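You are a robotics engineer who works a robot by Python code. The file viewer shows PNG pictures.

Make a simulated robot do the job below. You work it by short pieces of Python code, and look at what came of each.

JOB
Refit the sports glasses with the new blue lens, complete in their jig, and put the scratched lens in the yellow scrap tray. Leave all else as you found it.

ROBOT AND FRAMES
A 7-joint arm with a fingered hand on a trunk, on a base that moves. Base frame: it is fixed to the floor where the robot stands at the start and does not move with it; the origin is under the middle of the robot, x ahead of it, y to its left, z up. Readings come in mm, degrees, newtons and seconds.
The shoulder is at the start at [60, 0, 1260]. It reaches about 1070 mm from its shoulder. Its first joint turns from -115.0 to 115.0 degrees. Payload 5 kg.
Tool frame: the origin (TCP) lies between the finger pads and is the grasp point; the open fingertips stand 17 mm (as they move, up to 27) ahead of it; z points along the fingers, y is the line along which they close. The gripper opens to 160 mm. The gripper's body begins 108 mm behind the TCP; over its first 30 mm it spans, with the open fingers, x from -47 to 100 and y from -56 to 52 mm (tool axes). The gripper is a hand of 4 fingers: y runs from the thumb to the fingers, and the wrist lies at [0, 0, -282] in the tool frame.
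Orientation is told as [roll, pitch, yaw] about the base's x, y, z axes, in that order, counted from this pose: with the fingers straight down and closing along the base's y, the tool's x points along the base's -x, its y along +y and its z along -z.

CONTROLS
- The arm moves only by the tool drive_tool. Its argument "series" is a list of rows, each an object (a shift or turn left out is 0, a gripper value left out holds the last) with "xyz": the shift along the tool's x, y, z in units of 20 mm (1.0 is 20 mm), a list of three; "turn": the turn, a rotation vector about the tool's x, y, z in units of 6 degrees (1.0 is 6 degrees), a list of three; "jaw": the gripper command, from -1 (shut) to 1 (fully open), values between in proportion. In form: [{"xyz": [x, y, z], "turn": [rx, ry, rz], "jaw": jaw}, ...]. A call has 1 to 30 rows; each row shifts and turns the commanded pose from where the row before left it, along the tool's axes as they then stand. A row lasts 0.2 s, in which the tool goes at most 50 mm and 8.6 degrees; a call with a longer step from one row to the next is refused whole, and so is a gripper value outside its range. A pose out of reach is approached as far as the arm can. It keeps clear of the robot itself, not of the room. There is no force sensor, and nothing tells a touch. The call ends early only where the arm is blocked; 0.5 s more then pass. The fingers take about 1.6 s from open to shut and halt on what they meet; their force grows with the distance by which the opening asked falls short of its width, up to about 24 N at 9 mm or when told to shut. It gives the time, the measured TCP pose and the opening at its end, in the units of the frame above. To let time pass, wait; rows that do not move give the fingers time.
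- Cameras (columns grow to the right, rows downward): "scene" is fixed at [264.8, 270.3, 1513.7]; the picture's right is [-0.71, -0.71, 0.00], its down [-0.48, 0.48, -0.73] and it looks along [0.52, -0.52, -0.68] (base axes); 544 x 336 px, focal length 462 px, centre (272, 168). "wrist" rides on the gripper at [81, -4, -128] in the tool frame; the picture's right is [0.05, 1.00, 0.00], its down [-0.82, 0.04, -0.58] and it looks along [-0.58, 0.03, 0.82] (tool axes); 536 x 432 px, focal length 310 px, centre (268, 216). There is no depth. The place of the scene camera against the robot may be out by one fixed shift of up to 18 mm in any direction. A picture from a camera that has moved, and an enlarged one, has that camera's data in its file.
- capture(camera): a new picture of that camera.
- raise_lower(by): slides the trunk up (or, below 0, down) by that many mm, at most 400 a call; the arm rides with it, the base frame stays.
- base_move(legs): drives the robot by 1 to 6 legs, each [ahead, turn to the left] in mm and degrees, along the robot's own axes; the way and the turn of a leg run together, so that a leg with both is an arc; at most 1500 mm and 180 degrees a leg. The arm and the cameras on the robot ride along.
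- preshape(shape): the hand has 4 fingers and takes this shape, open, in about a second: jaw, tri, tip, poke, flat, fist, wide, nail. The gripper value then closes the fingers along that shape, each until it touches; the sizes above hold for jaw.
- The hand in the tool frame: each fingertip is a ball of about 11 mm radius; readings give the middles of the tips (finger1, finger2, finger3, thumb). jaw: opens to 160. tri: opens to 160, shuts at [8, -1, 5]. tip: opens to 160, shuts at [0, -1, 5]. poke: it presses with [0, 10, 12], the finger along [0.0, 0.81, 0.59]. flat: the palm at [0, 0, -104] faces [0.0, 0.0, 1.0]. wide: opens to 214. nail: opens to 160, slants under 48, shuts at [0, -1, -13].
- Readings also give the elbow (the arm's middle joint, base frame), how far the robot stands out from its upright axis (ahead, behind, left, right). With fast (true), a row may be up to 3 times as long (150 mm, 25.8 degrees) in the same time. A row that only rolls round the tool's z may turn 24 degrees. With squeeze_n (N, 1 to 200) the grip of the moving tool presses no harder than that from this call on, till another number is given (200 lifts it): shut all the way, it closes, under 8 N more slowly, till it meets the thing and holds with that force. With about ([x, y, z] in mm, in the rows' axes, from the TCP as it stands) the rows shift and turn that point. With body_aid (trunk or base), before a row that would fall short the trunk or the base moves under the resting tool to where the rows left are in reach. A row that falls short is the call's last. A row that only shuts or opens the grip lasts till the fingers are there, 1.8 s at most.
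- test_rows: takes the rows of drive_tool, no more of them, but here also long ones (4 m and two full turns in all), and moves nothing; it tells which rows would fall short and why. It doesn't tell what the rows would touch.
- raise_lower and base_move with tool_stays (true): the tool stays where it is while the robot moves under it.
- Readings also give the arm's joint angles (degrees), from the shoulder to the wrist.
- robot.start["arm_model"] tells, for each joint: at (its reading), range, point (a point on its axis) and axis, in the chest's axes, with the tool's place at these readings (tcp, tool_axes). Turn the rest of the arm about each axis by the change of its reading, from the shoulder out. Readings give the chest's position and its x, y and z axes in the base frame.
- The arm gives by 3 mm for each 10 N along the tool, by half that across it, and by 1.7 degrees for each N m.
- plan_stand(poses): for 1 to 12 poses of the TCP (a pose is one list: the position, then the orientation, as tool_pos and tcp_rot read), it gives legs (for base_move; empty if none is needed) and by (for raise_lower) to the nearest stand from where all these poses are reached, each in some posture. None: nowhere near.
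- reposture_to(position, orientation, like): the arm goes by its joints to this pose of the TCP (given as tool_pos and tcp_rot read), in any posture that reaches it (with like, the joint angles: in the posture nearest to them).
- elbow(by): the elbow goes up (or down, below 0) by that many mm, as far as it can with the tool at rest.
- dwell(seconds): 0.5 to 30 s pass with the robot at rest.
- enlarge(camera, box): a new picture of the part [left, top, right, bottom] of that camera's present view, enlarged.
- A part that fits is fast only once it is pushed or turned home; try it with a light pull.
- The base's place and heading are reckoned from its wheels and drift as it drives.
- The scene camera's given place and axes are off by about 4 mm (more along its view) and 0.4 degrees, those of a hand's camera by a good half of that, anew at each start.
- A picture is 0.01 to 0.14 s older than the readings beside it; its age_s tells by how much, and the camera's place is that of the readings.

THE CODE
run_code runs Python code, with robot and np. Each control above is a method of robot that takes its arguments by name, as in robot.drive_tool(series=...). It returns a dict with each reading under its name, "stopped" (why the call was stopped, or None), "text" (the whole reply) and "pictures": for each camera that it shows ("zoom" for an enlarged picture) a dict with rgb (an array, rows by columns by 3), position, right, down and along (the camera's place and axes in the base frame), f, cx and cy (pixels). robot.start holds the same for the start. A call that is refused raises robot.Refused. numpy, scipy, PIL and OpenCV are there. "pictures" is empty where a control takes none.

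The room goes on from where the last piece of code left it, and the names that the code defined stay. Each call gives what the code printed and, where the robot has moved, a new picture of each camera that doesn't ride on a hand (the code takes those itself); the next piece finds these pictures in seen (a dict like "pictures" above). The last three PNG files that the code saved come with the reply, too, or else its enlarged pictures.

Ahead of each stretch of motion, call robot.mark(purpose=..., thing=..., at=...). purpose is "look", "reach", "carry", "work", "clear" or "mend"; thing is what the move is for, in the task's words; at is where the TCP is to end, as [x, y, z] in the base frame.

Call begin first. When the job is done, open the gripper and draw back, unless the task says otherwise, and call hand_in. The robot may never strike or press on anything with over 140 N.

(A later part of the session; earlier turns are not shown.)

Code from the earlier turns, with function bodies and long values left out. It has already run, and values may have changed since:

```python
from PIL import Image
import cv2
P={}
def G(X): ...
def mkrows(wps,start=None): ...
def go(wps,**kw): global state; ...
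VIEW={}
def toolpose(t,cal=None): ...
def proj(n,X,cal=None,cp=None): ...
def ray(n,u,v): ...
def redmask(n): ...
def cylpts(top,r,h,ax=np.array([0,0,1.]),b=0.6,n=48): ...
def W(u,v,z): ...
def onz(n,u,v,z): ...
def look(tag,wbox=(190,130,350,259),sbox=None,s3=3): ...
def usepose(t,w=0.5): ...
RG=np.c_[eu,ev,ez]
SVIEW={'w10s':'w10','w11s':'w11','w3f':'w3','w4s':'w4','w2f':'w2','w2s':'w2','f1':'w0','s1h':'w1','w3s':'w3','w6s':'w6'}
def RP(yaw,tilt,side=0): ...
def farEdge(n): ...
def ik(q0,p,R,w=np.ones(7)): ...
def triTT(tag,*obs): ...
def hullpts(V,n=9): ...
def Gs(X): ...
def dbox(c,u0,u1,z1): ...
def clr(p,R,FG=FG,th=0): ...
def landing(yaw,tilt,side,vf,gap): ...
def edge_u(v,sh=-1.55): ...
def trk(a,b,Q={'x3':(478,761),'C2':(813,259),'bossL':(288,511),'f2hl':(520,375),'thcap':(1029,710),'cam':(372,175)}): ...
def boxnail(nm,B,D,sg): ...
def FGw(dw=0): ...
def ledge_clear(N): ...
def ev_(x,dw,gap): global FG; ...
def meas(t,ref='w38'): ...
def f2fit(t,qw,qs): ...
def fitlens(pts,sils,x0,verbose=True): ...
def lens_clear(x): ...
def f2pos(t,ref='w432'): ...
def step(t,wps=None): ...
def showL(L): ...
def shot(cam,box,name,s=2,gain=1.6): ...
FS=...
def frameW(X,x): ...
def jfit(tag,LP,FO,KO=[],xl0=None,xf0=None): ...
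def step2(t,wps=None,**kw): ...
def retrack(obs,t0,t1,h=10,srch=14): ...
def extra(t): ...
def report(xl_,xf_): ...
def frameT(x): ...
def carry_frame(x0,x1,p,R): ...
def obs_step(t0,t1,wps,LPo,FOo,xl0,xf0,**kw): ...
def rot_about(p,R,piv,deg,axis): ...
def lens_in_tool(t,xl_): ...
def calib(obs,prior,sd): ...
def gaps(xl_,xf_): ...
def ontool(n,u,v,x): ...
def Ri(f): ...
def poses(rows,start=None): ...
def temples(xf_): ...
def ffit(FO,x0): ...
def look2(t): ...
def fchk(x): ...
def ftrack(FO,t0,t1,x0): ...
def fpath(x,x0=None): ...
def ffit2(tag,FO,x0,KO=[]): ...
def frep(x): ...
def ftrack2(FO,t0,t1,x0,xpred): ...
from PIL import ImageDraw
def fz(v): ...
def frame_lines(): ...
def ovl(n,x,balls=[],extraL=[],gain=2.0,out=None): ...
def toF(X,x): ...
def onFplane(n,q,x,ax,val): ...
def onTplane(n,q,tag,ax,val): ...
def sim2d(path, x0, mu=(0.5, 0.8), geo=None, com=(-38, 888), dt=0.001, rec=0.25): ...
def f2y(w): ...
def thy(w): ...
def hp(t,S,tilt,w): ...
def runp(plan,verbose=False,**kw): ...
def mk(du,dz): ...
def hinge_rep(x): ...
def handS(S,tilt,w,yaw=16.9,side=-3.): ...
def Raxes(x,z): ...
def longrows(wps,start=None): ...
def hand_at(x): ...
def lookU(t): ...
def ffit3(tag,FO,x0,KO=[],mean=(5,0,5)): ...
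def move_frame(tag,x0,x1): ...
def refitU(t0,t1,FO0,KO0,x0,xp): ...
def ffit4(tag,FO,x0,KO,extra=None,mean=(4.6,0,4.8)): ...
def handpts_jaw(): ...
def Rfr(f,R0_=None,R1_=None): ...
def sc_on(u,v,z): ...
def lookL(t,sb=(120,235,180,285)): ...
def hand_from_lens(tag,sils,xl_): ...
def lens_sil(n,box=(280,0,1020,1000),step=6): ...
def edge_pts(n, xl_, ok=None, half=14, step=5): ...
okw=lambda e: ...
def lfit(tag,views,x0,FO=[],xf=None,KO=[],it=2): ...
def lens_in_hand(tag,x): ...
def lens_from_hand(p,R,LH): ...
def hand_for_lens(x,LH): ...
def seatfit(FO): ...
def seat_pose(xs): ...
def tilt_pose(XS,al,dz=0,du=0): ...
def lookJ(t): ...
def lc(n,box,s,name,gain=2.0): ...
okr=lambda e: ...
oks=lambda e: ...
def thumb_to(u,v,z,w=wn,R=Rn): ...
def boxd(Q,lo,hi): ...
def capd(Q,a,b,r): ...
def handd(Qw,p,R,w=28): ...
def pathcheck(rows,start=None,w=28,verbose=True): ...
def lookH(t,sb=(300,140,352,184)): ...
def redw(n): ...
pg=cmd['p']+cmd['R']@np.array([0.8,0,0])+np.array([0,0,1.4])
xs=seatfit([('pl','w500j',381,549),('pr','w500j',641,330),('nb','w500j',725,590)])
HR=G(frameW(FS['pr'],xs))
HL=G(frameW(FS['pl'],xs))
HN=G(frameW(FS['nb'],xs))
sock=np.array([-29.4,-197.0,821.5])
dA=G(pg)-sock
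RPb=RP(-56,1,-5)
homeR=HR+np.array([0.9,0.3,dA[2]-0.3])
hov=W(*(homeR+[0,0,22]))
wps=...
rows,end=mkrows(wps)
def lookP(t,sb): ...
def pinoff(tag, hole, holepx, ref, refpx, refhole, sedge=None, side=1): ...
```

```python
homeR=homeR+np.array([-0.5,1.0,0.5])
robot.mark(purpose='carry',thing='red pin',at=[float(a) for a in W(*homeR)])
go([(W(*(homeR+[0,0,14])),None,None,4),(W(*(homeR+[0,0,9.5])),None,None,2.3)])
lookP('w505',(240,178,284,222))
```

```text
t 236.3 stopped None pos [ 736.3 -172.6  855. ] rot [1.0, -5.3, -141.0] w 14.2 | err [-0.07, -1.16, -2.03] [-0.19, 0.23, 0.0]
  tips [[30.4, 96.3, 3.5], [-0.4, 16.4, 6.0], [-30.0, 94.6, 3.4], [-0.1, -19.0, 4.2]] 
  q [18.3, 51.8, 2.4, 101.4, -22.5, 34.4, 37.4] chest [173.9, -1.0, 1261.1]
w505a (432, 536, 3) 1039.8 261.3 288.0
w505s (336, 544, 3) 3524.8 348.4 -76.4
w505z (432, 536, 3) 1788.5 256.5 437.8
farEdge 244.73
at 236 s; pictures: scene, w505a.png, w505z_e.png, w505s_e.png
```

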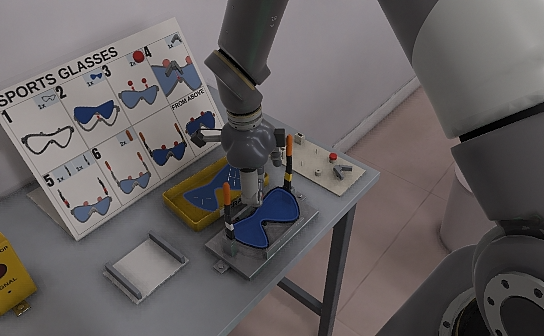

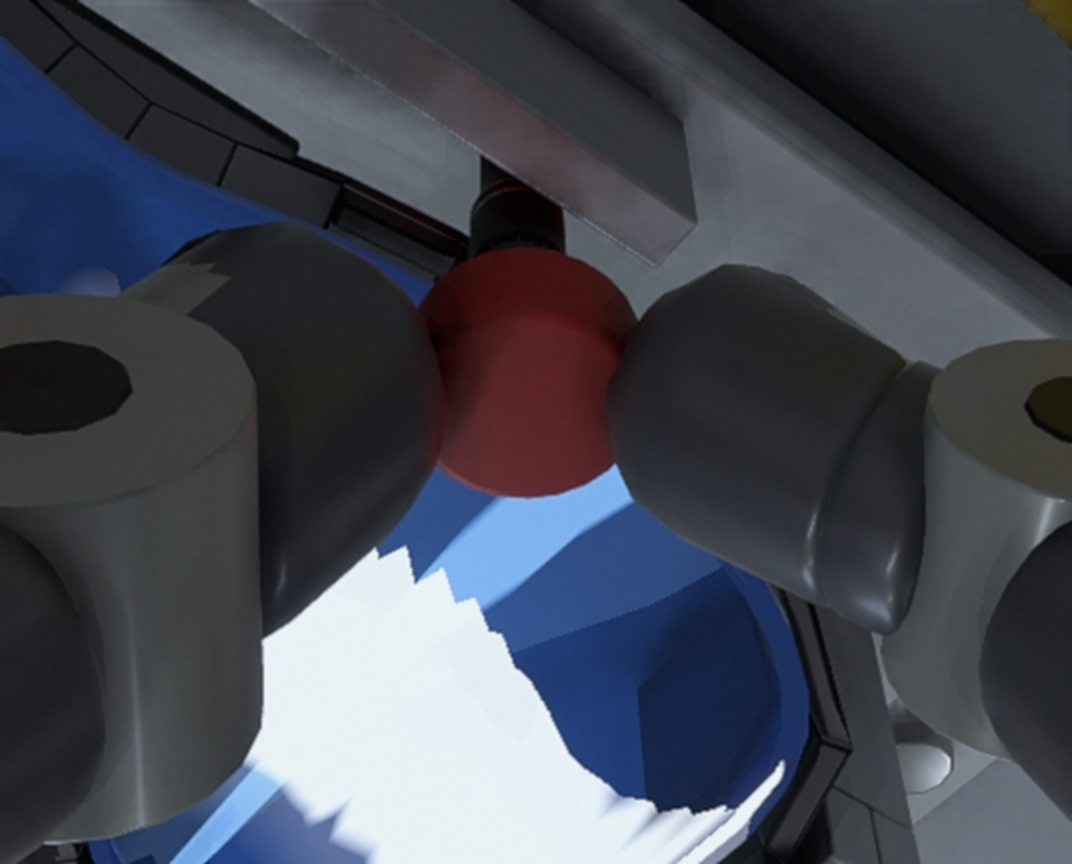

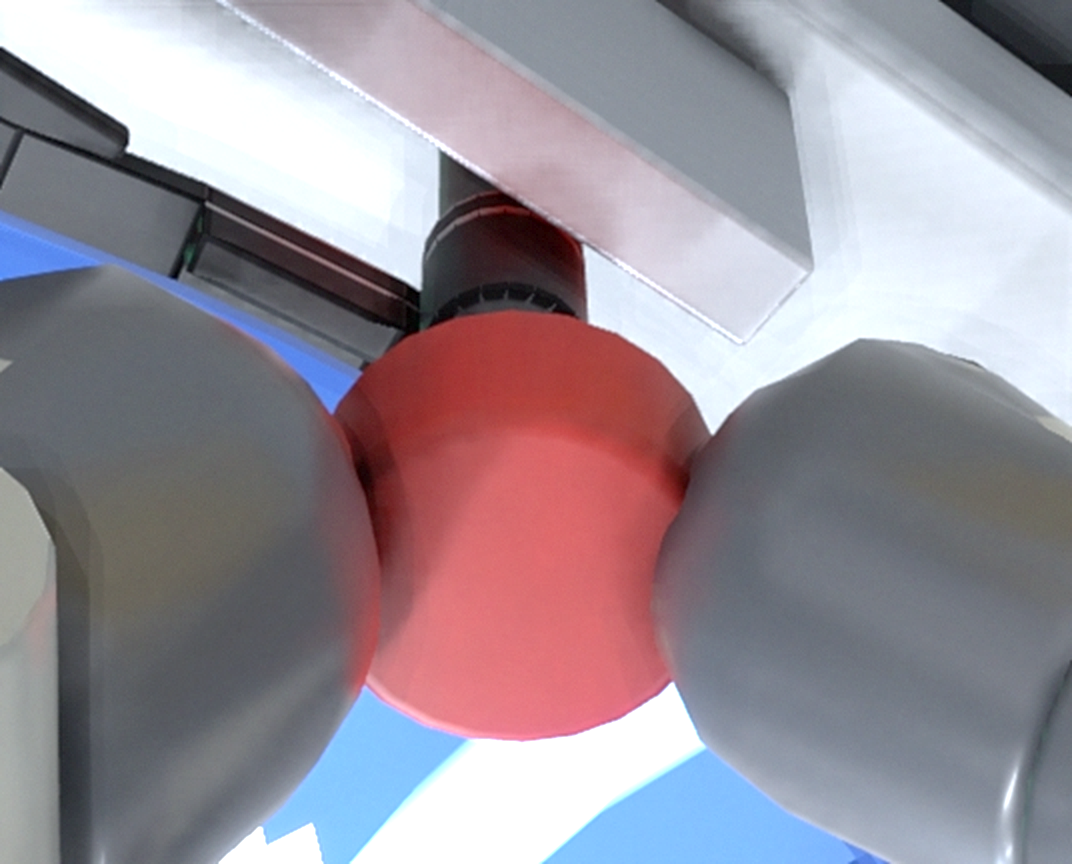

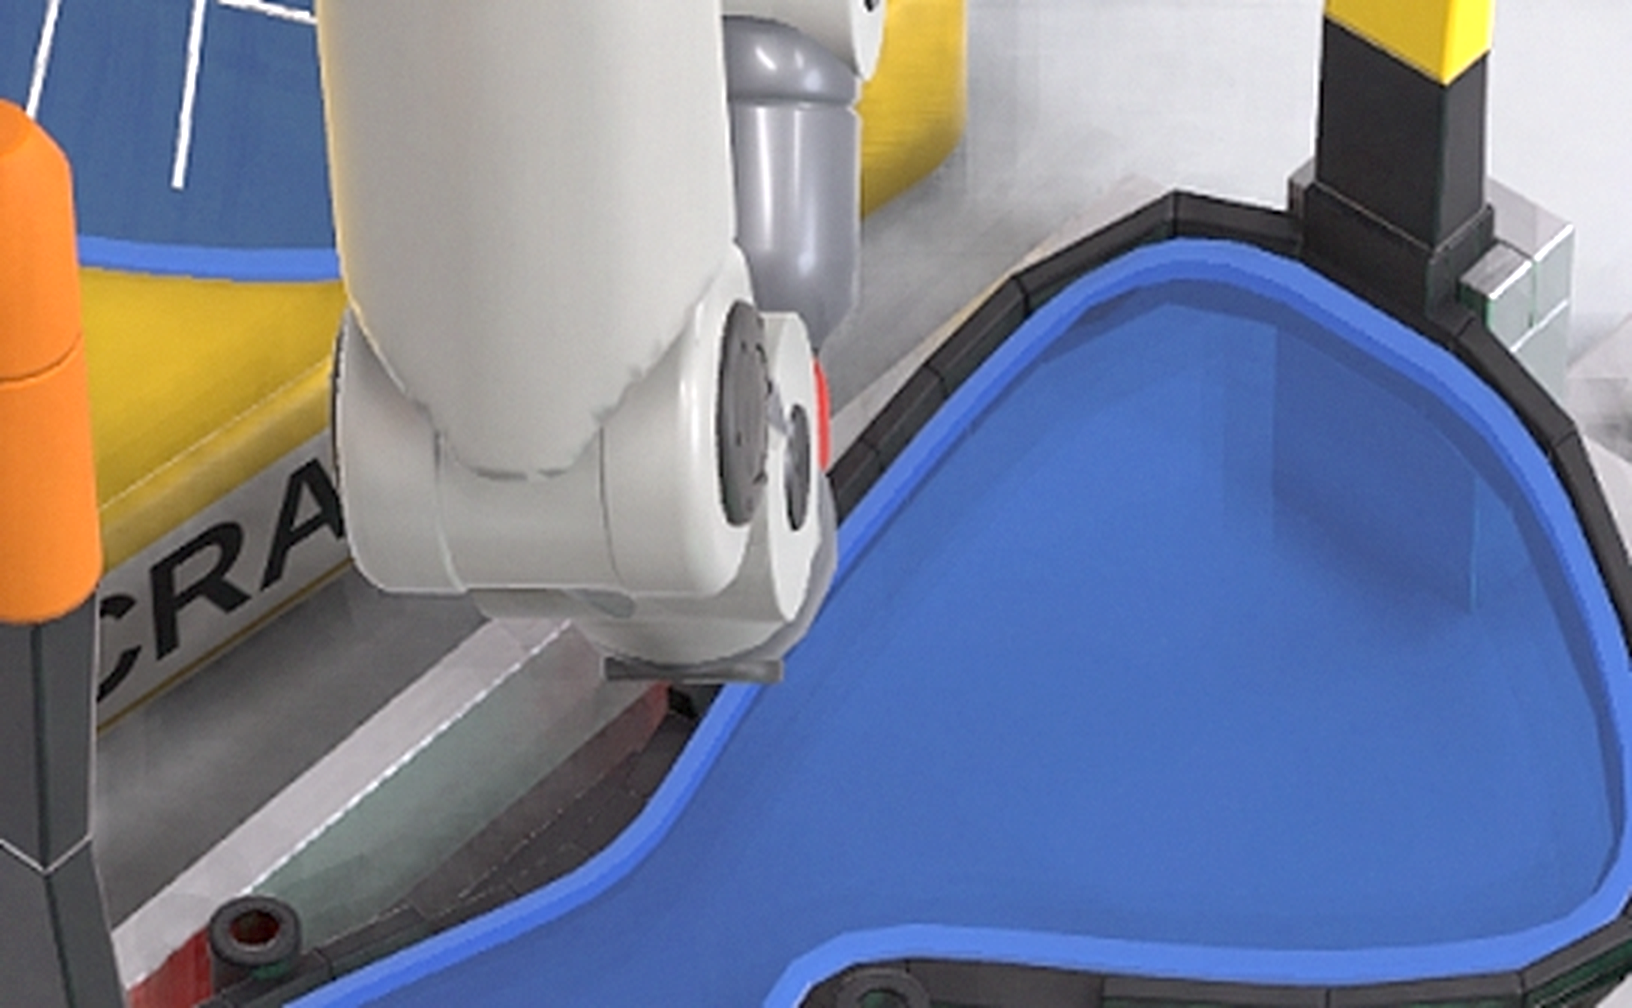

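```python
def z2a(t,u,v):
    o,d=ray(t+'z',u,v); return proj(t+'a',o+d*150)
print(z2a('w504',484,234)); hp=z2a('w505',505,359); print(hp)
pinoff('w505',HR,hp,'w503',(518.5,201),sock,831)
def rededge(n,r0,r1):
    m=redmask(n); s=P[n]['s']; out=[]
    for r in range(int(r0/s),int(r1/s)):
        v=m[r]; i=np.where(v>0.2)[0]; i=i[(i>750/s)&(i<900/s)]
        if len(i): j=i.max(); out.append((j+0.5+(v[j]-0.2)/(v[j]-v[j+1]))*s)
    return np.round(np.max(out),1)
print(rededge('w504s',270,360),rededge('w505s',370,460))
```

```text
[505.74 202.99]
[517.95 275.66]
-2 pin-hole G [-1.11 -1.09] tool [-1.53  0.28] ('edge', 843.9, 'seen', 831)
-1 pin-hole G [-0.61 -0.71] tool [-0.9   0.24] ('edge', 836.5, 'seen', 831)
0 pin-hole G [-0.11 -0.32] tool [-0.27  0.2 ] ('edge', 829.2, 'seen', 831)
1 pin-hole G [0.39 0.07] tool [0.36 0.16] ('edge', 821.8, 'seen', 831)
2 pin-hole G [0.88 0.46] tool [0.98 0.12] ('edge', 814.5, 'seen', 831)
hand [  0.06 -29.21 856.02] axis tilt [0.06 0.1 ]
828.0 828.9
at 236 s; pictures: none, as the robot has not moved
```

```python
homeR=homeR+np.array([0.15,0.3,0])
robot.mark(purpose='work',thing='red pin',at=[float(a) for a in W(*homeR)])
go([(W(*(homeR+[0,0,2.5])),None,None,1.8)])
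lookP('w506',(240,178,284,222)); print(rededge('w506s',420,520))
```

```text
t 237.5 stopped None pos [ 735.3 -171.4  849.3] rot [1.0, -5.2, -141.0] w 14.3 | err [-1.19, -0.27, -0.73] [-0.13, 0.16, 0.0]
  tips [[30.4, 96.3, 3.5], [-0.4, 16.4, 6.0], [-30.0, 94.6, 3.4], [0.3, -17.5, 4.4]] 
  q [18.0, 52.6, 2.2, 101.2, -22.4, 33.6, 37.9] chest [173.9, -1.0, 1261.1]
w506a (432, 536, 3) 1039.8 261.3 288.0
w506s (336, 544, 3) 3524.8 348.4 -76.4
w506z (432, 536, 3) 1788.5 256.5 437.8
farEdge 245.7
830.2
at 237 s; pictures: scene, w506a.png, w506z_e.png, w506s_e.png
```

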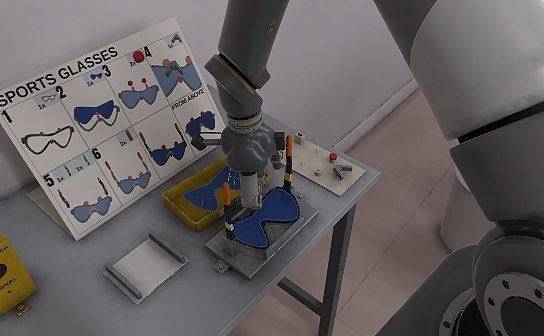

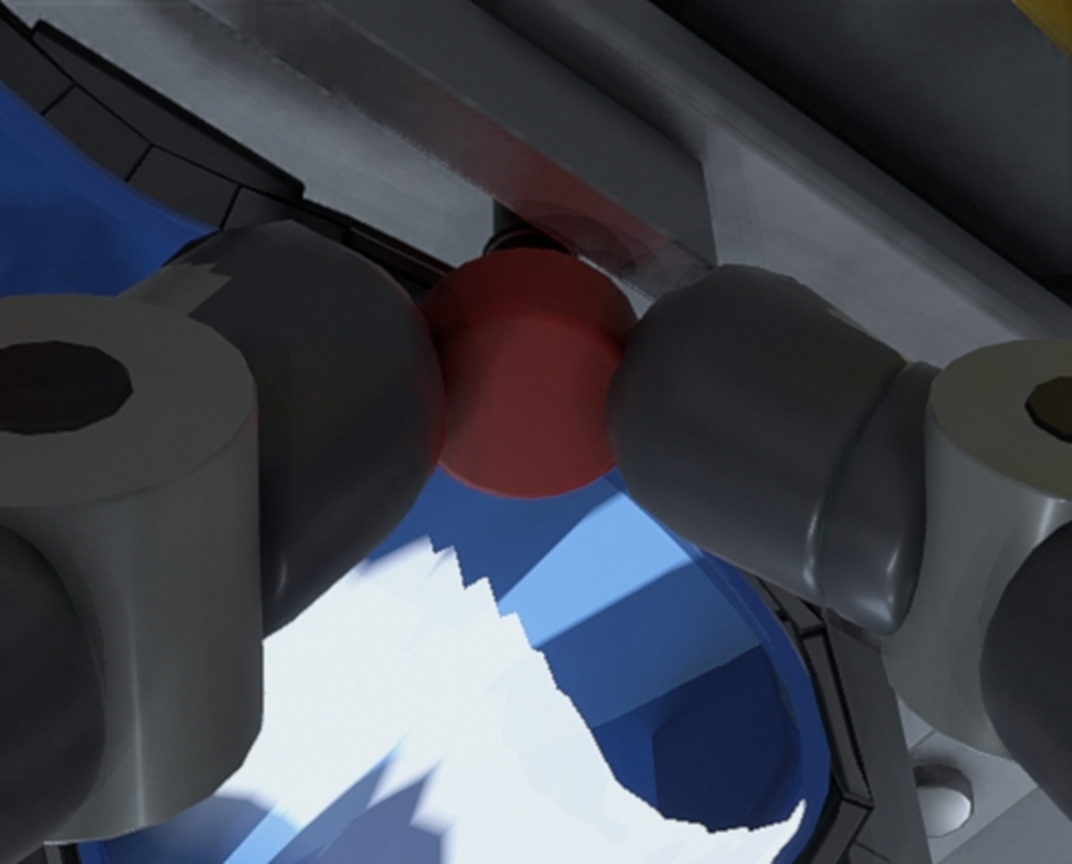

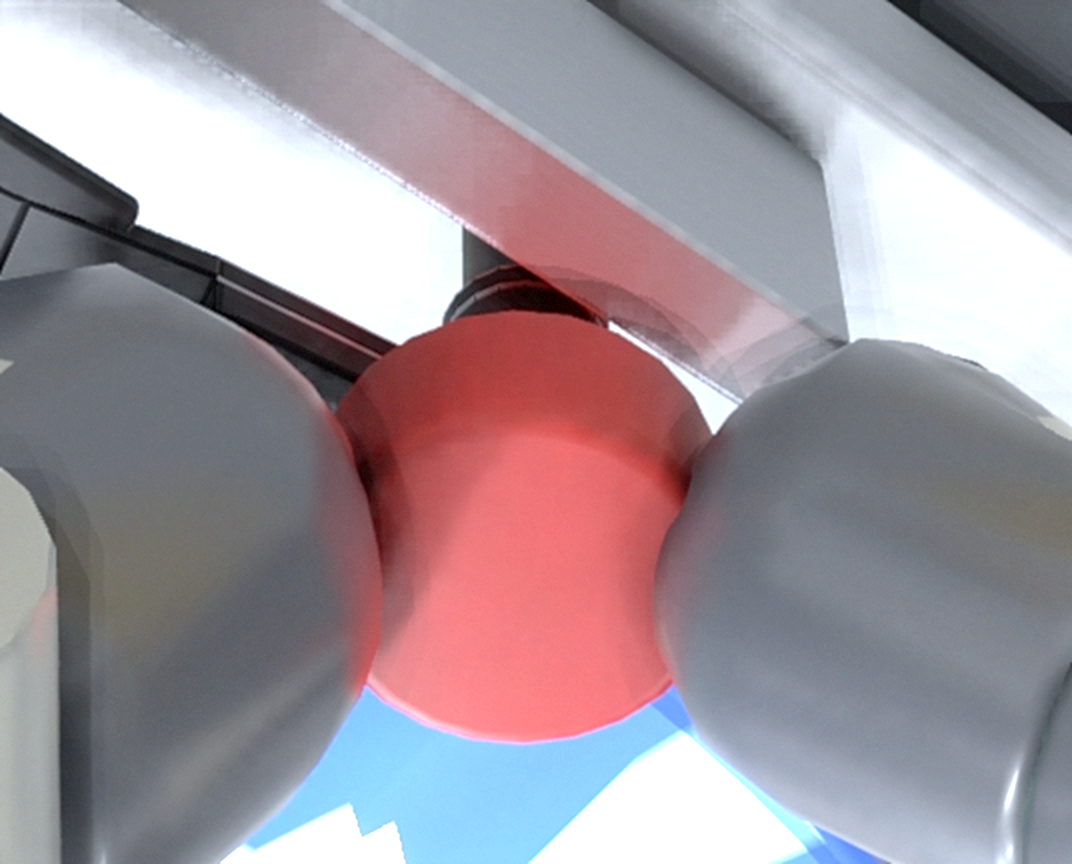

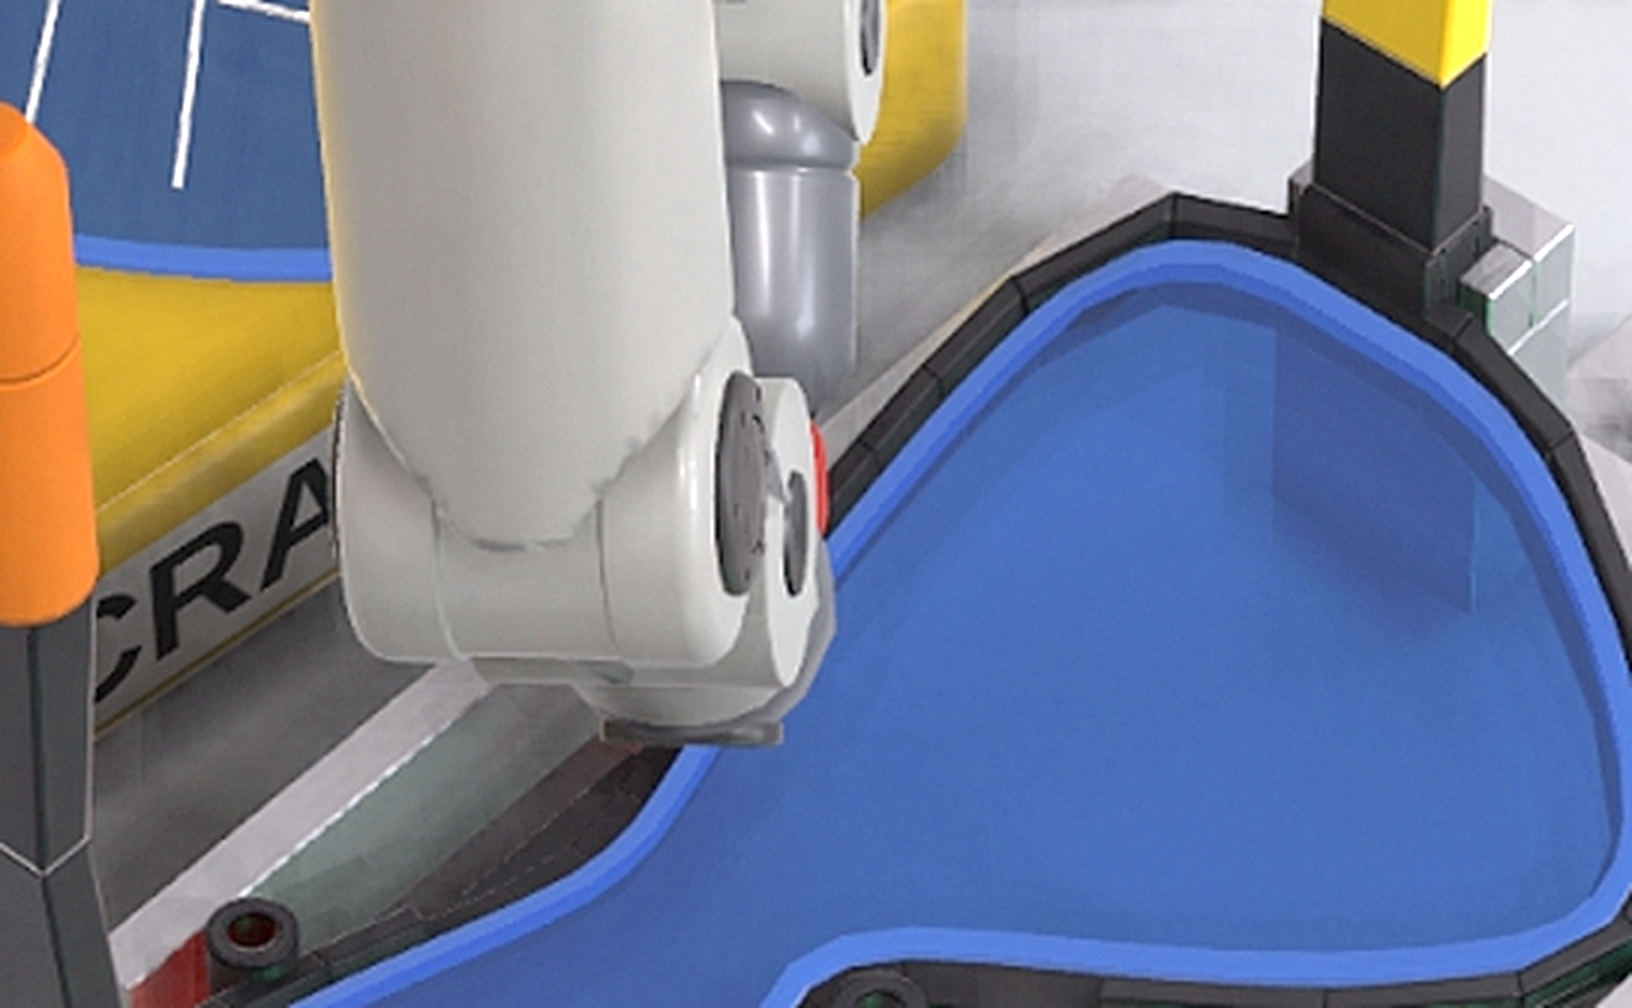

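```python
robot.mark(purpose='work',thing='red pin',at=[float(a) for a in W(*homeR)])
go([(W(*(homeR+[0,0,-3.5])),None,None,1.2),(W(*(homeR+[0,0,-3.5])),None,None,1.2)],squeeze_n=14)
lookP('w507',(240,178,284,222))
for z in (845.2,846.2,847.7):
    q=proj('w507s',cylpts(W(HR[0],HR[1],z),8.85,7.5,np.array([0,0,1.]))); m=q[:,0]>812; print(z,q[m,1].min(),q[m,1].max(),q[:,0].max())
```

```text
t 238.8 stopped None pos [ 737.  -172.   845.1] rot [1.3, -5.2, -140.9] w 14.1 | err [0.51, -0.87, 1.07] [-0.36, -0.03, 0.13]
  tips [[30.0, 95.1, 5.3], [0.0, 16.4, 6.5], [-30.0, 94.6, 3.4], [0.3, -17.5, 4.4]] 
  q [17.9, 52.9, 2.0, 101.0, -22.3, 33.4, 38.0] chest [172.0, -0.8, 1260.8]
w507a (432, 536, 3) 1039.8 261.3 288.0
w507s (336, 544, 3) 3524.8 348.4 -76.4
w507z (432, 536, 3) 1788.5 256.5 437.8
farEdge 247.05
845.2 441.8562826744504 556.7969748233526 826.6647127268998
846.2 433.87901797288305 548.8903673049019 826.5752575268418
847.7 421.89127452445166 537.0087669073683 826.4408299979486
at 239 s; pictures: scene, w507a.png, w507z_e.png, w507s_e.png
```

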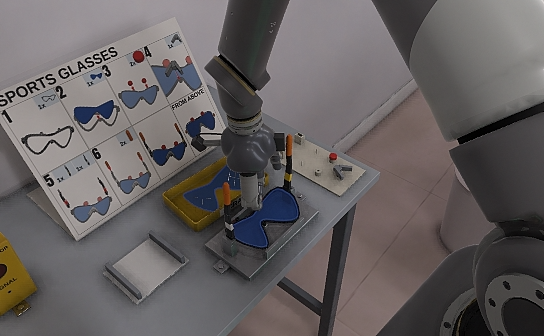

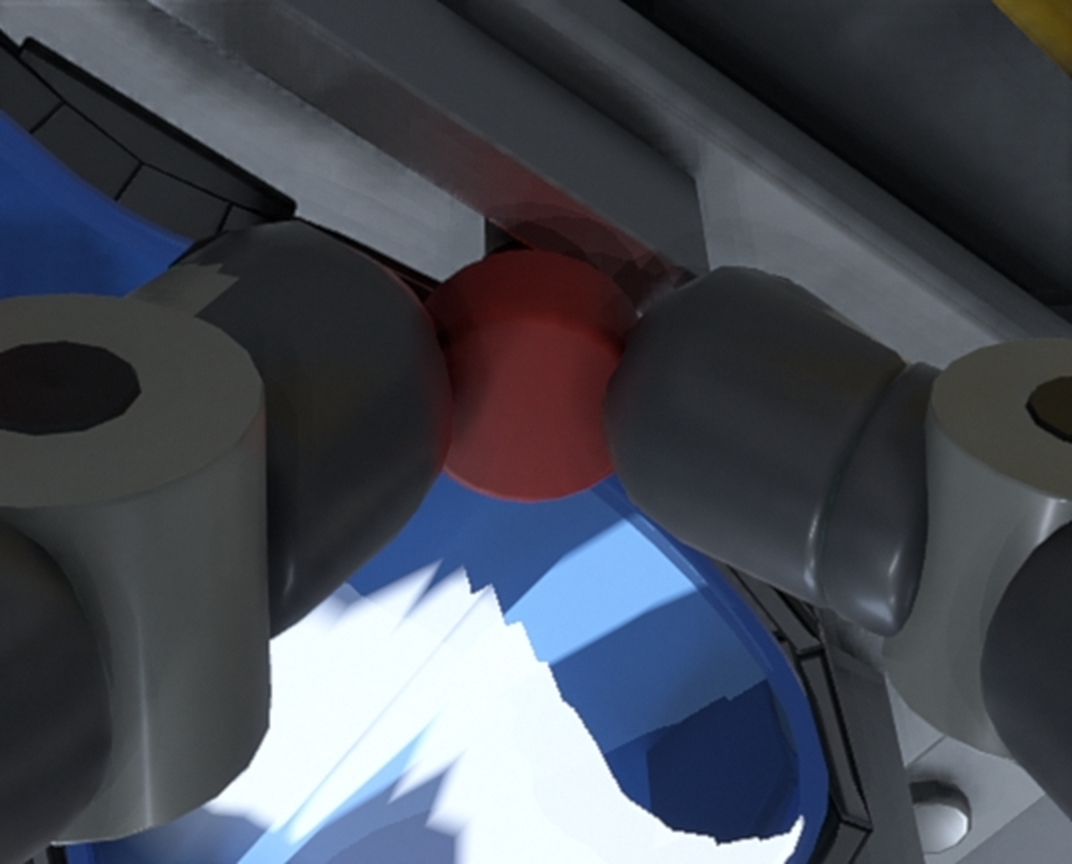

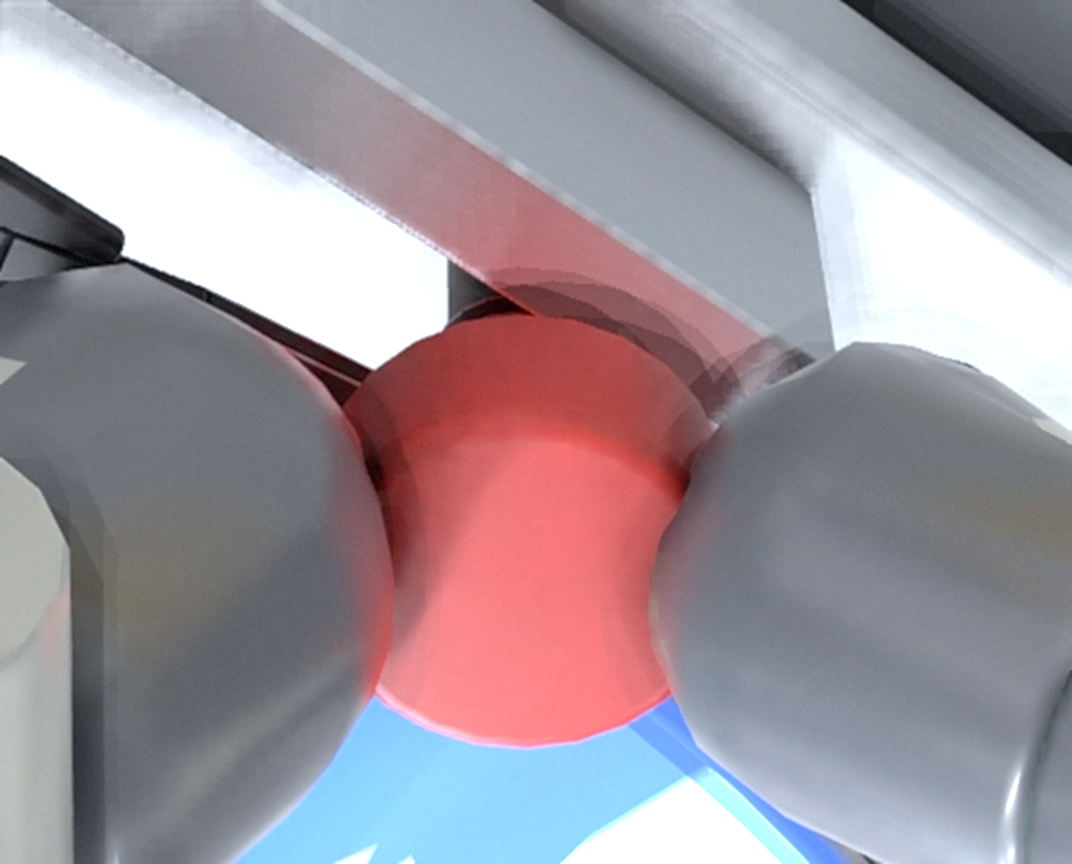

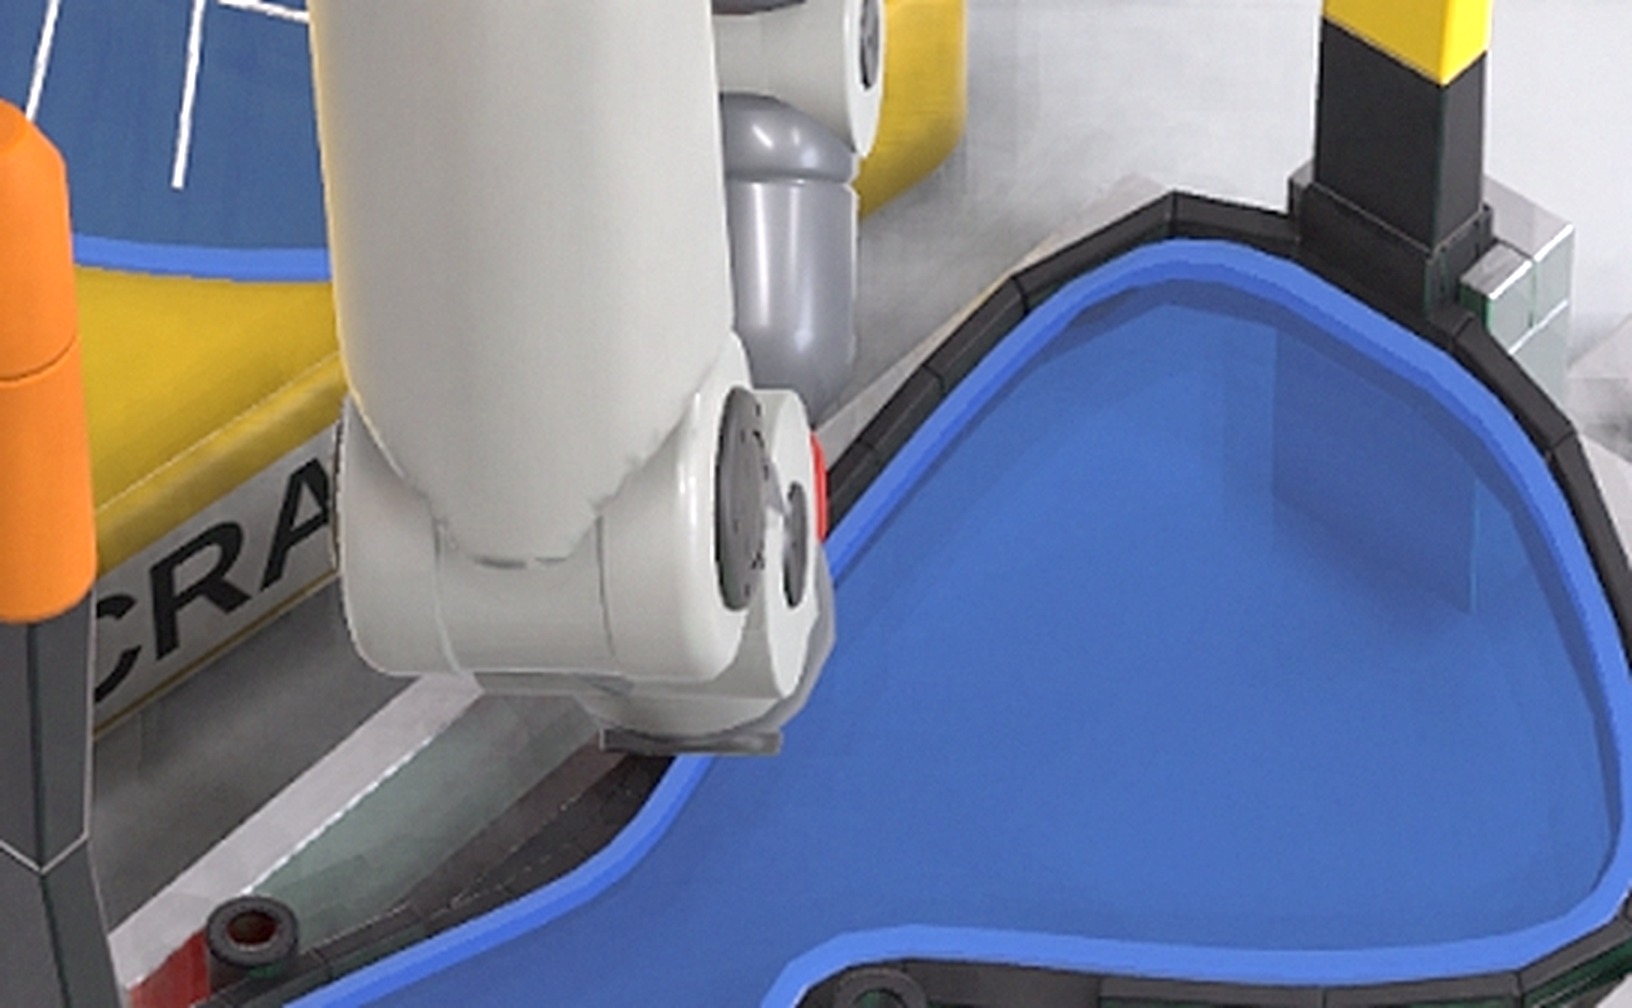

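```python
go([(W(*(homeR+[0,0,-7])),None,None,1.2),(W(*(homeR+[0,0,-7])),None,None,1.2)],squeeze_n=19)
lookP('w508',(240,178,284,222))
```

```text
t 239.7 stopped None pos [ 736.3 -172.3  846.3] rot [1.5, -5.2, -141.0] w 15.0 | err [-0.19, -1.17, 5.77] [-0.51, -0.16, 0.04]
  tips [[30.0, 95.1, 5.3], [0.0, 16.4, 6.5], [-30.0, 94.6, 3.4], [-0.4, -18.0, 2.9]] 
  q [17.8, 53.0, 1.9, 101.0, -22.3, 32.9, 38.4] chest [171.6, -0.8, 1260.8]
w508a (432, 536, 3) 1039.8 261.3 288.0
w508s (336, 544, 3) 3524.8 348.4 -76.4
w508z (432, 536, 3) 1788.5 256.5 437.8
farEdge 249.07
at 240 s; pictures: scene, w508a.png, w508z_e.png, w508s_e.png
```

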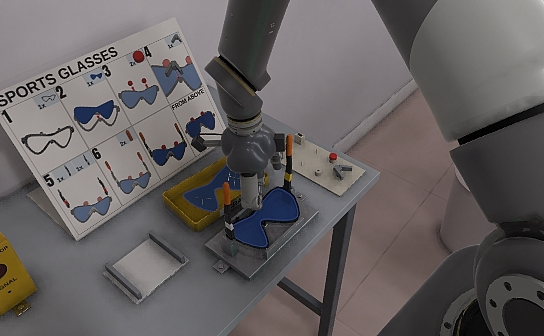

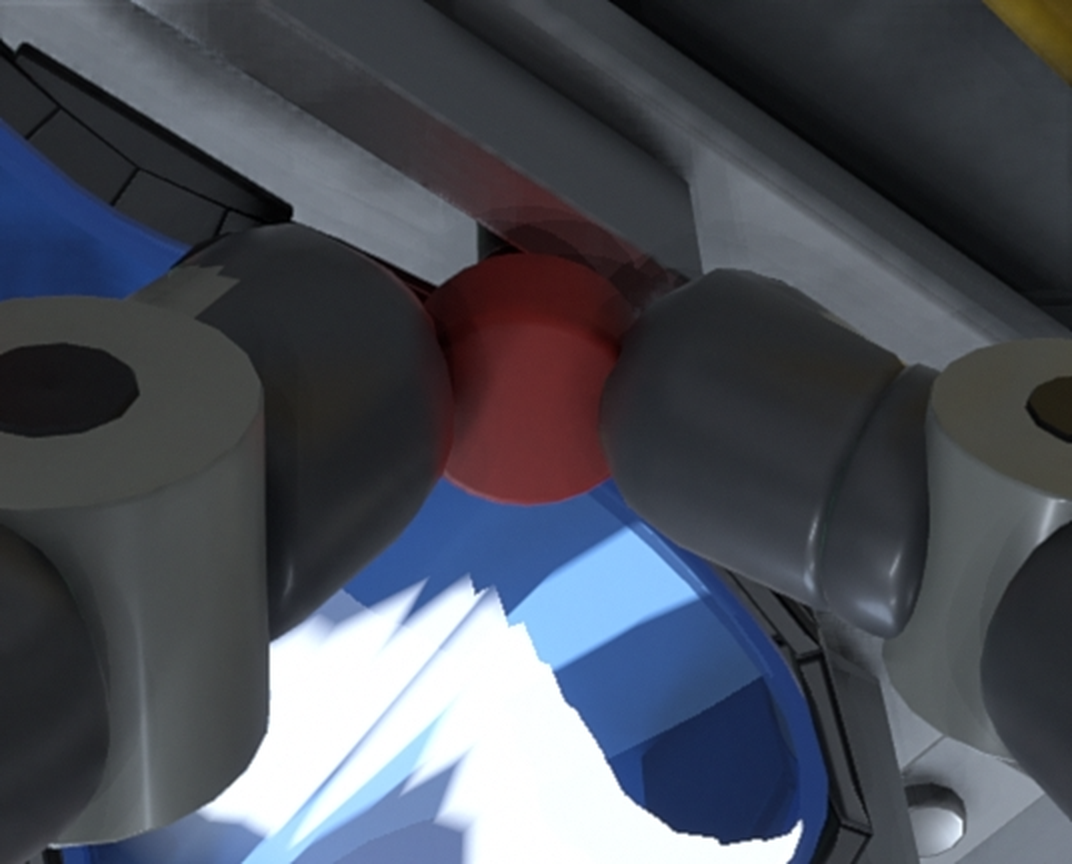

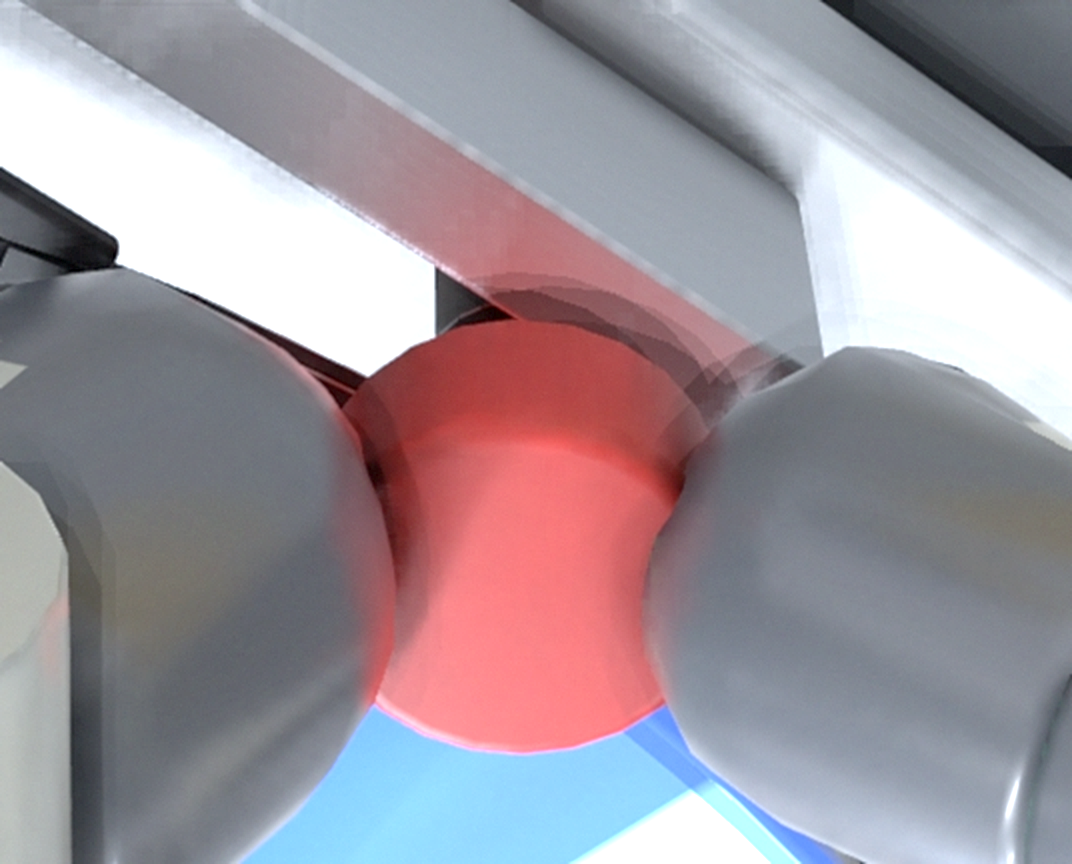

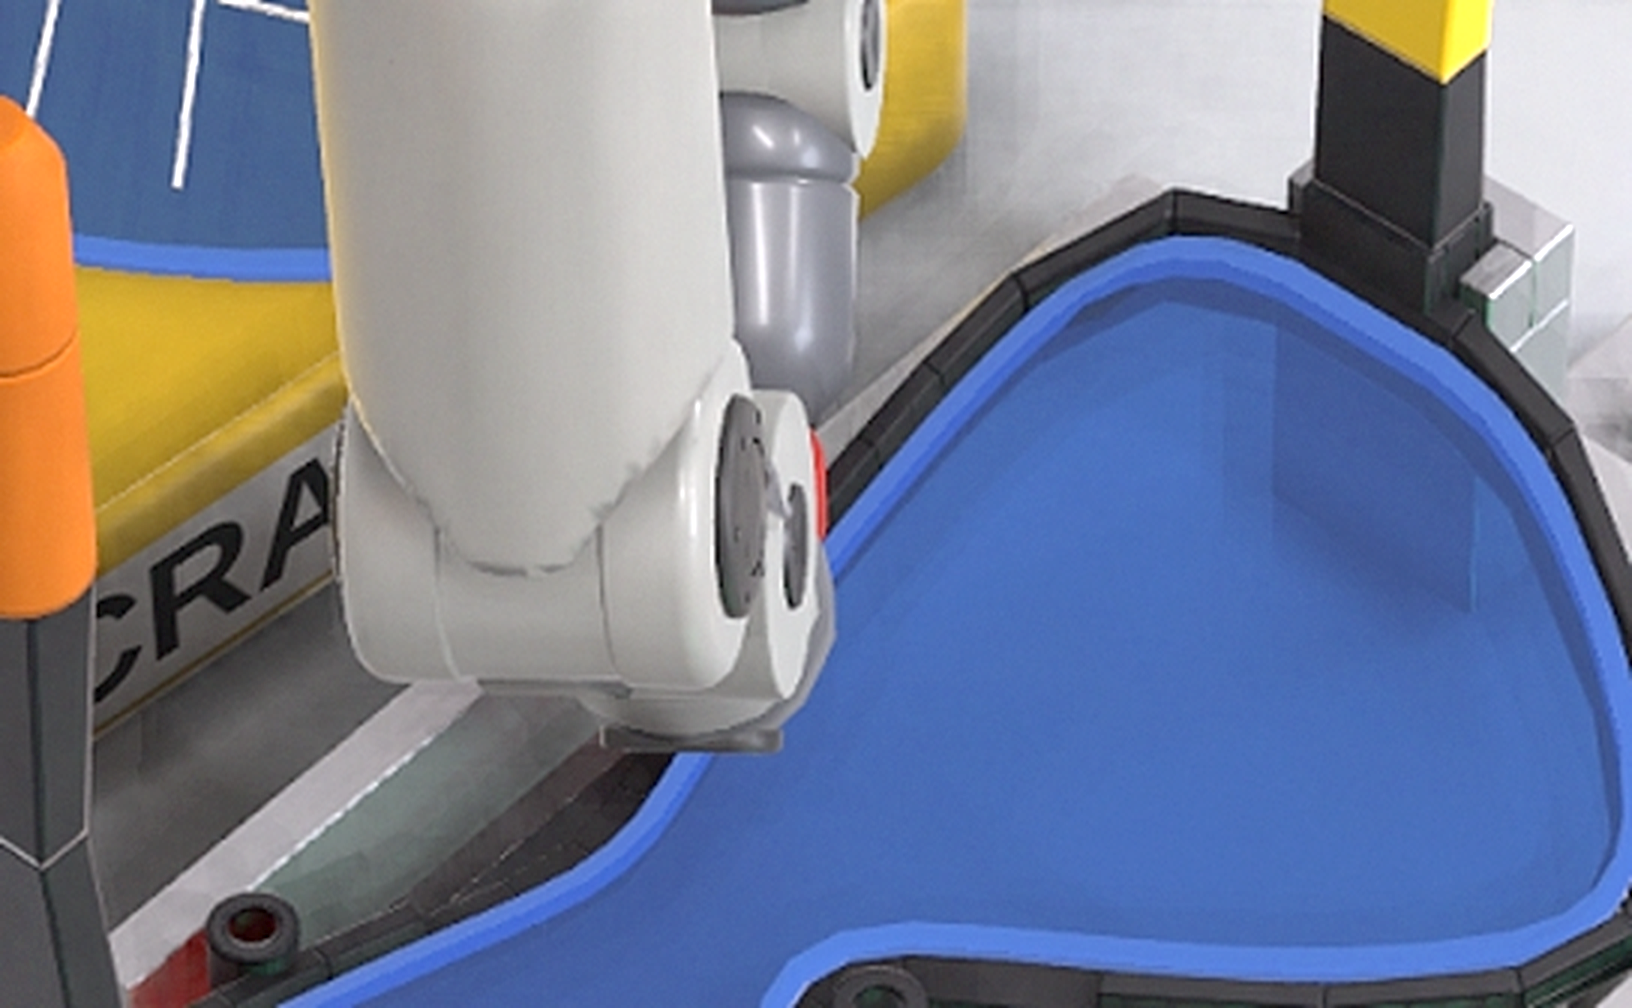

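```python
sv=[k for k in P if k not in VIEW]; print([(k,round(P[k]['f']),round(P[k]['cx']),round(P[k]['cy'])) for k in sv[:45]]); print(P['w508s'].keys())
```

```text
[('sa', 969, 287, 80), ('j1', 1939, 312, -50), ('j2', 2068, 68, 193), ('l1', 1632, 739, -166), ('h1', 912, 6, 134), ('j3', 2770, 302, -102), ('j4', 2770, 404, -60), ('f1', 2770, -676, -192), ('f2', 1108, -109, 259), ('s1', 2770, 344, -102), ('s1h', 940, 62, 261), ('w2s', 775, 225, 249), ('w2f', 2770, 266, 276), ('w3s', 738, 283, 173), ('w3f', 2770, 284, -24), ('w4s', 2770, 344, -24), ('w5s', 2770, 284, -102), ('w6s', 2770, 284, -102), ('w8s', 2770, 284, -102), ('jl', 2770, 362, -282), ('jr', 2770, 104, 18), ('jrw', 1664, 257, -341), ('jl2', 2770, 362, -282), ('ybox', 1337, 788, -151), ('board', 674, 397, 231), ('t1', 2770, 362, -222), ('t2', 2770, 362, -222), ('t3', 2770, 362, -222), ('t4', 2770, 362, -222), ('t5', 2770, 362, -222), ('t6', 2770, 362, -222), ('t7', 2770, 362, -222), ('t8', 2770, 362, -222), ('w9s', 3231, 342, -168), ('w10s', 2770, 284, -42), ('w11s', 2770, -106, 228), ('w12s', 2770, -106, 228), ('w13s', 3877, -257, 193), ('w14s', 3525, -209, 214), ('w15s', 2770, 344, 18), ('w16s', 1149, 277, 169), ('p0', 1383, 259, 338), ('s0', 2770, 362, -222), ('p1', 1383, 259, 338), ('p2', 1383, 259, 338)]
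dict_keys(['position', 'right', 'down', 'along', 'f', 'cx', 'cy', 'age_s', 'rgb', 's'])
at 240 s; pictures: none, as the robot has not moved
```

```python
def warp(src,dst,gain=1.9):
    a,b=P[src],P[dst]; k=a['f']/(b['f']*b['s']); H,Wd=b['rgb'].shape[0]*b['s'],b['rgb'].shape[1]*b['s']
    M=np.array([[k,0,a['cx']-b['cx']*b['s']*k-0.5+0.5*k],[0,k,a['cy']-b['cy']*b['s']*k-0.5+0.5*k]])
    im=cv2.warpAffine(a['rgb'],M,(Wd,H),flags=cv2.INTER_CUBIC|cv2.WARP_INVERSE_MAP).astype(float)
    return np.clip((im/255*gain)**0.8*255,0,255).astype(np.uint8)
A_=warp('j3','w508s'); B_=warp('w508s','w508s'); C_=warp('w506s','w508s')
box=(slice(330,700),slice(620,960))
T_=np.hstack([A_[box],B_[box],C_[box],((A_[box].astype(int)+B_[box])//2).astype(np.uint8)])
im=Image.fromarray(T_).resize((T_.shape[1]*3//2*1,T_.shape[0]*3//2),Image.BICUBIC); d=ImageDraw.Draw(im)
for r in (430,540): d.line([(0,(r-330)*1.5),(im.size[0],(r-330)*1.5)],fill=(0,255,0))
im.save('cmp.png'); Image.fromarray(A_).save('cmpA.png')
```

```text
at 240 s; pictures: cmpA.png
```

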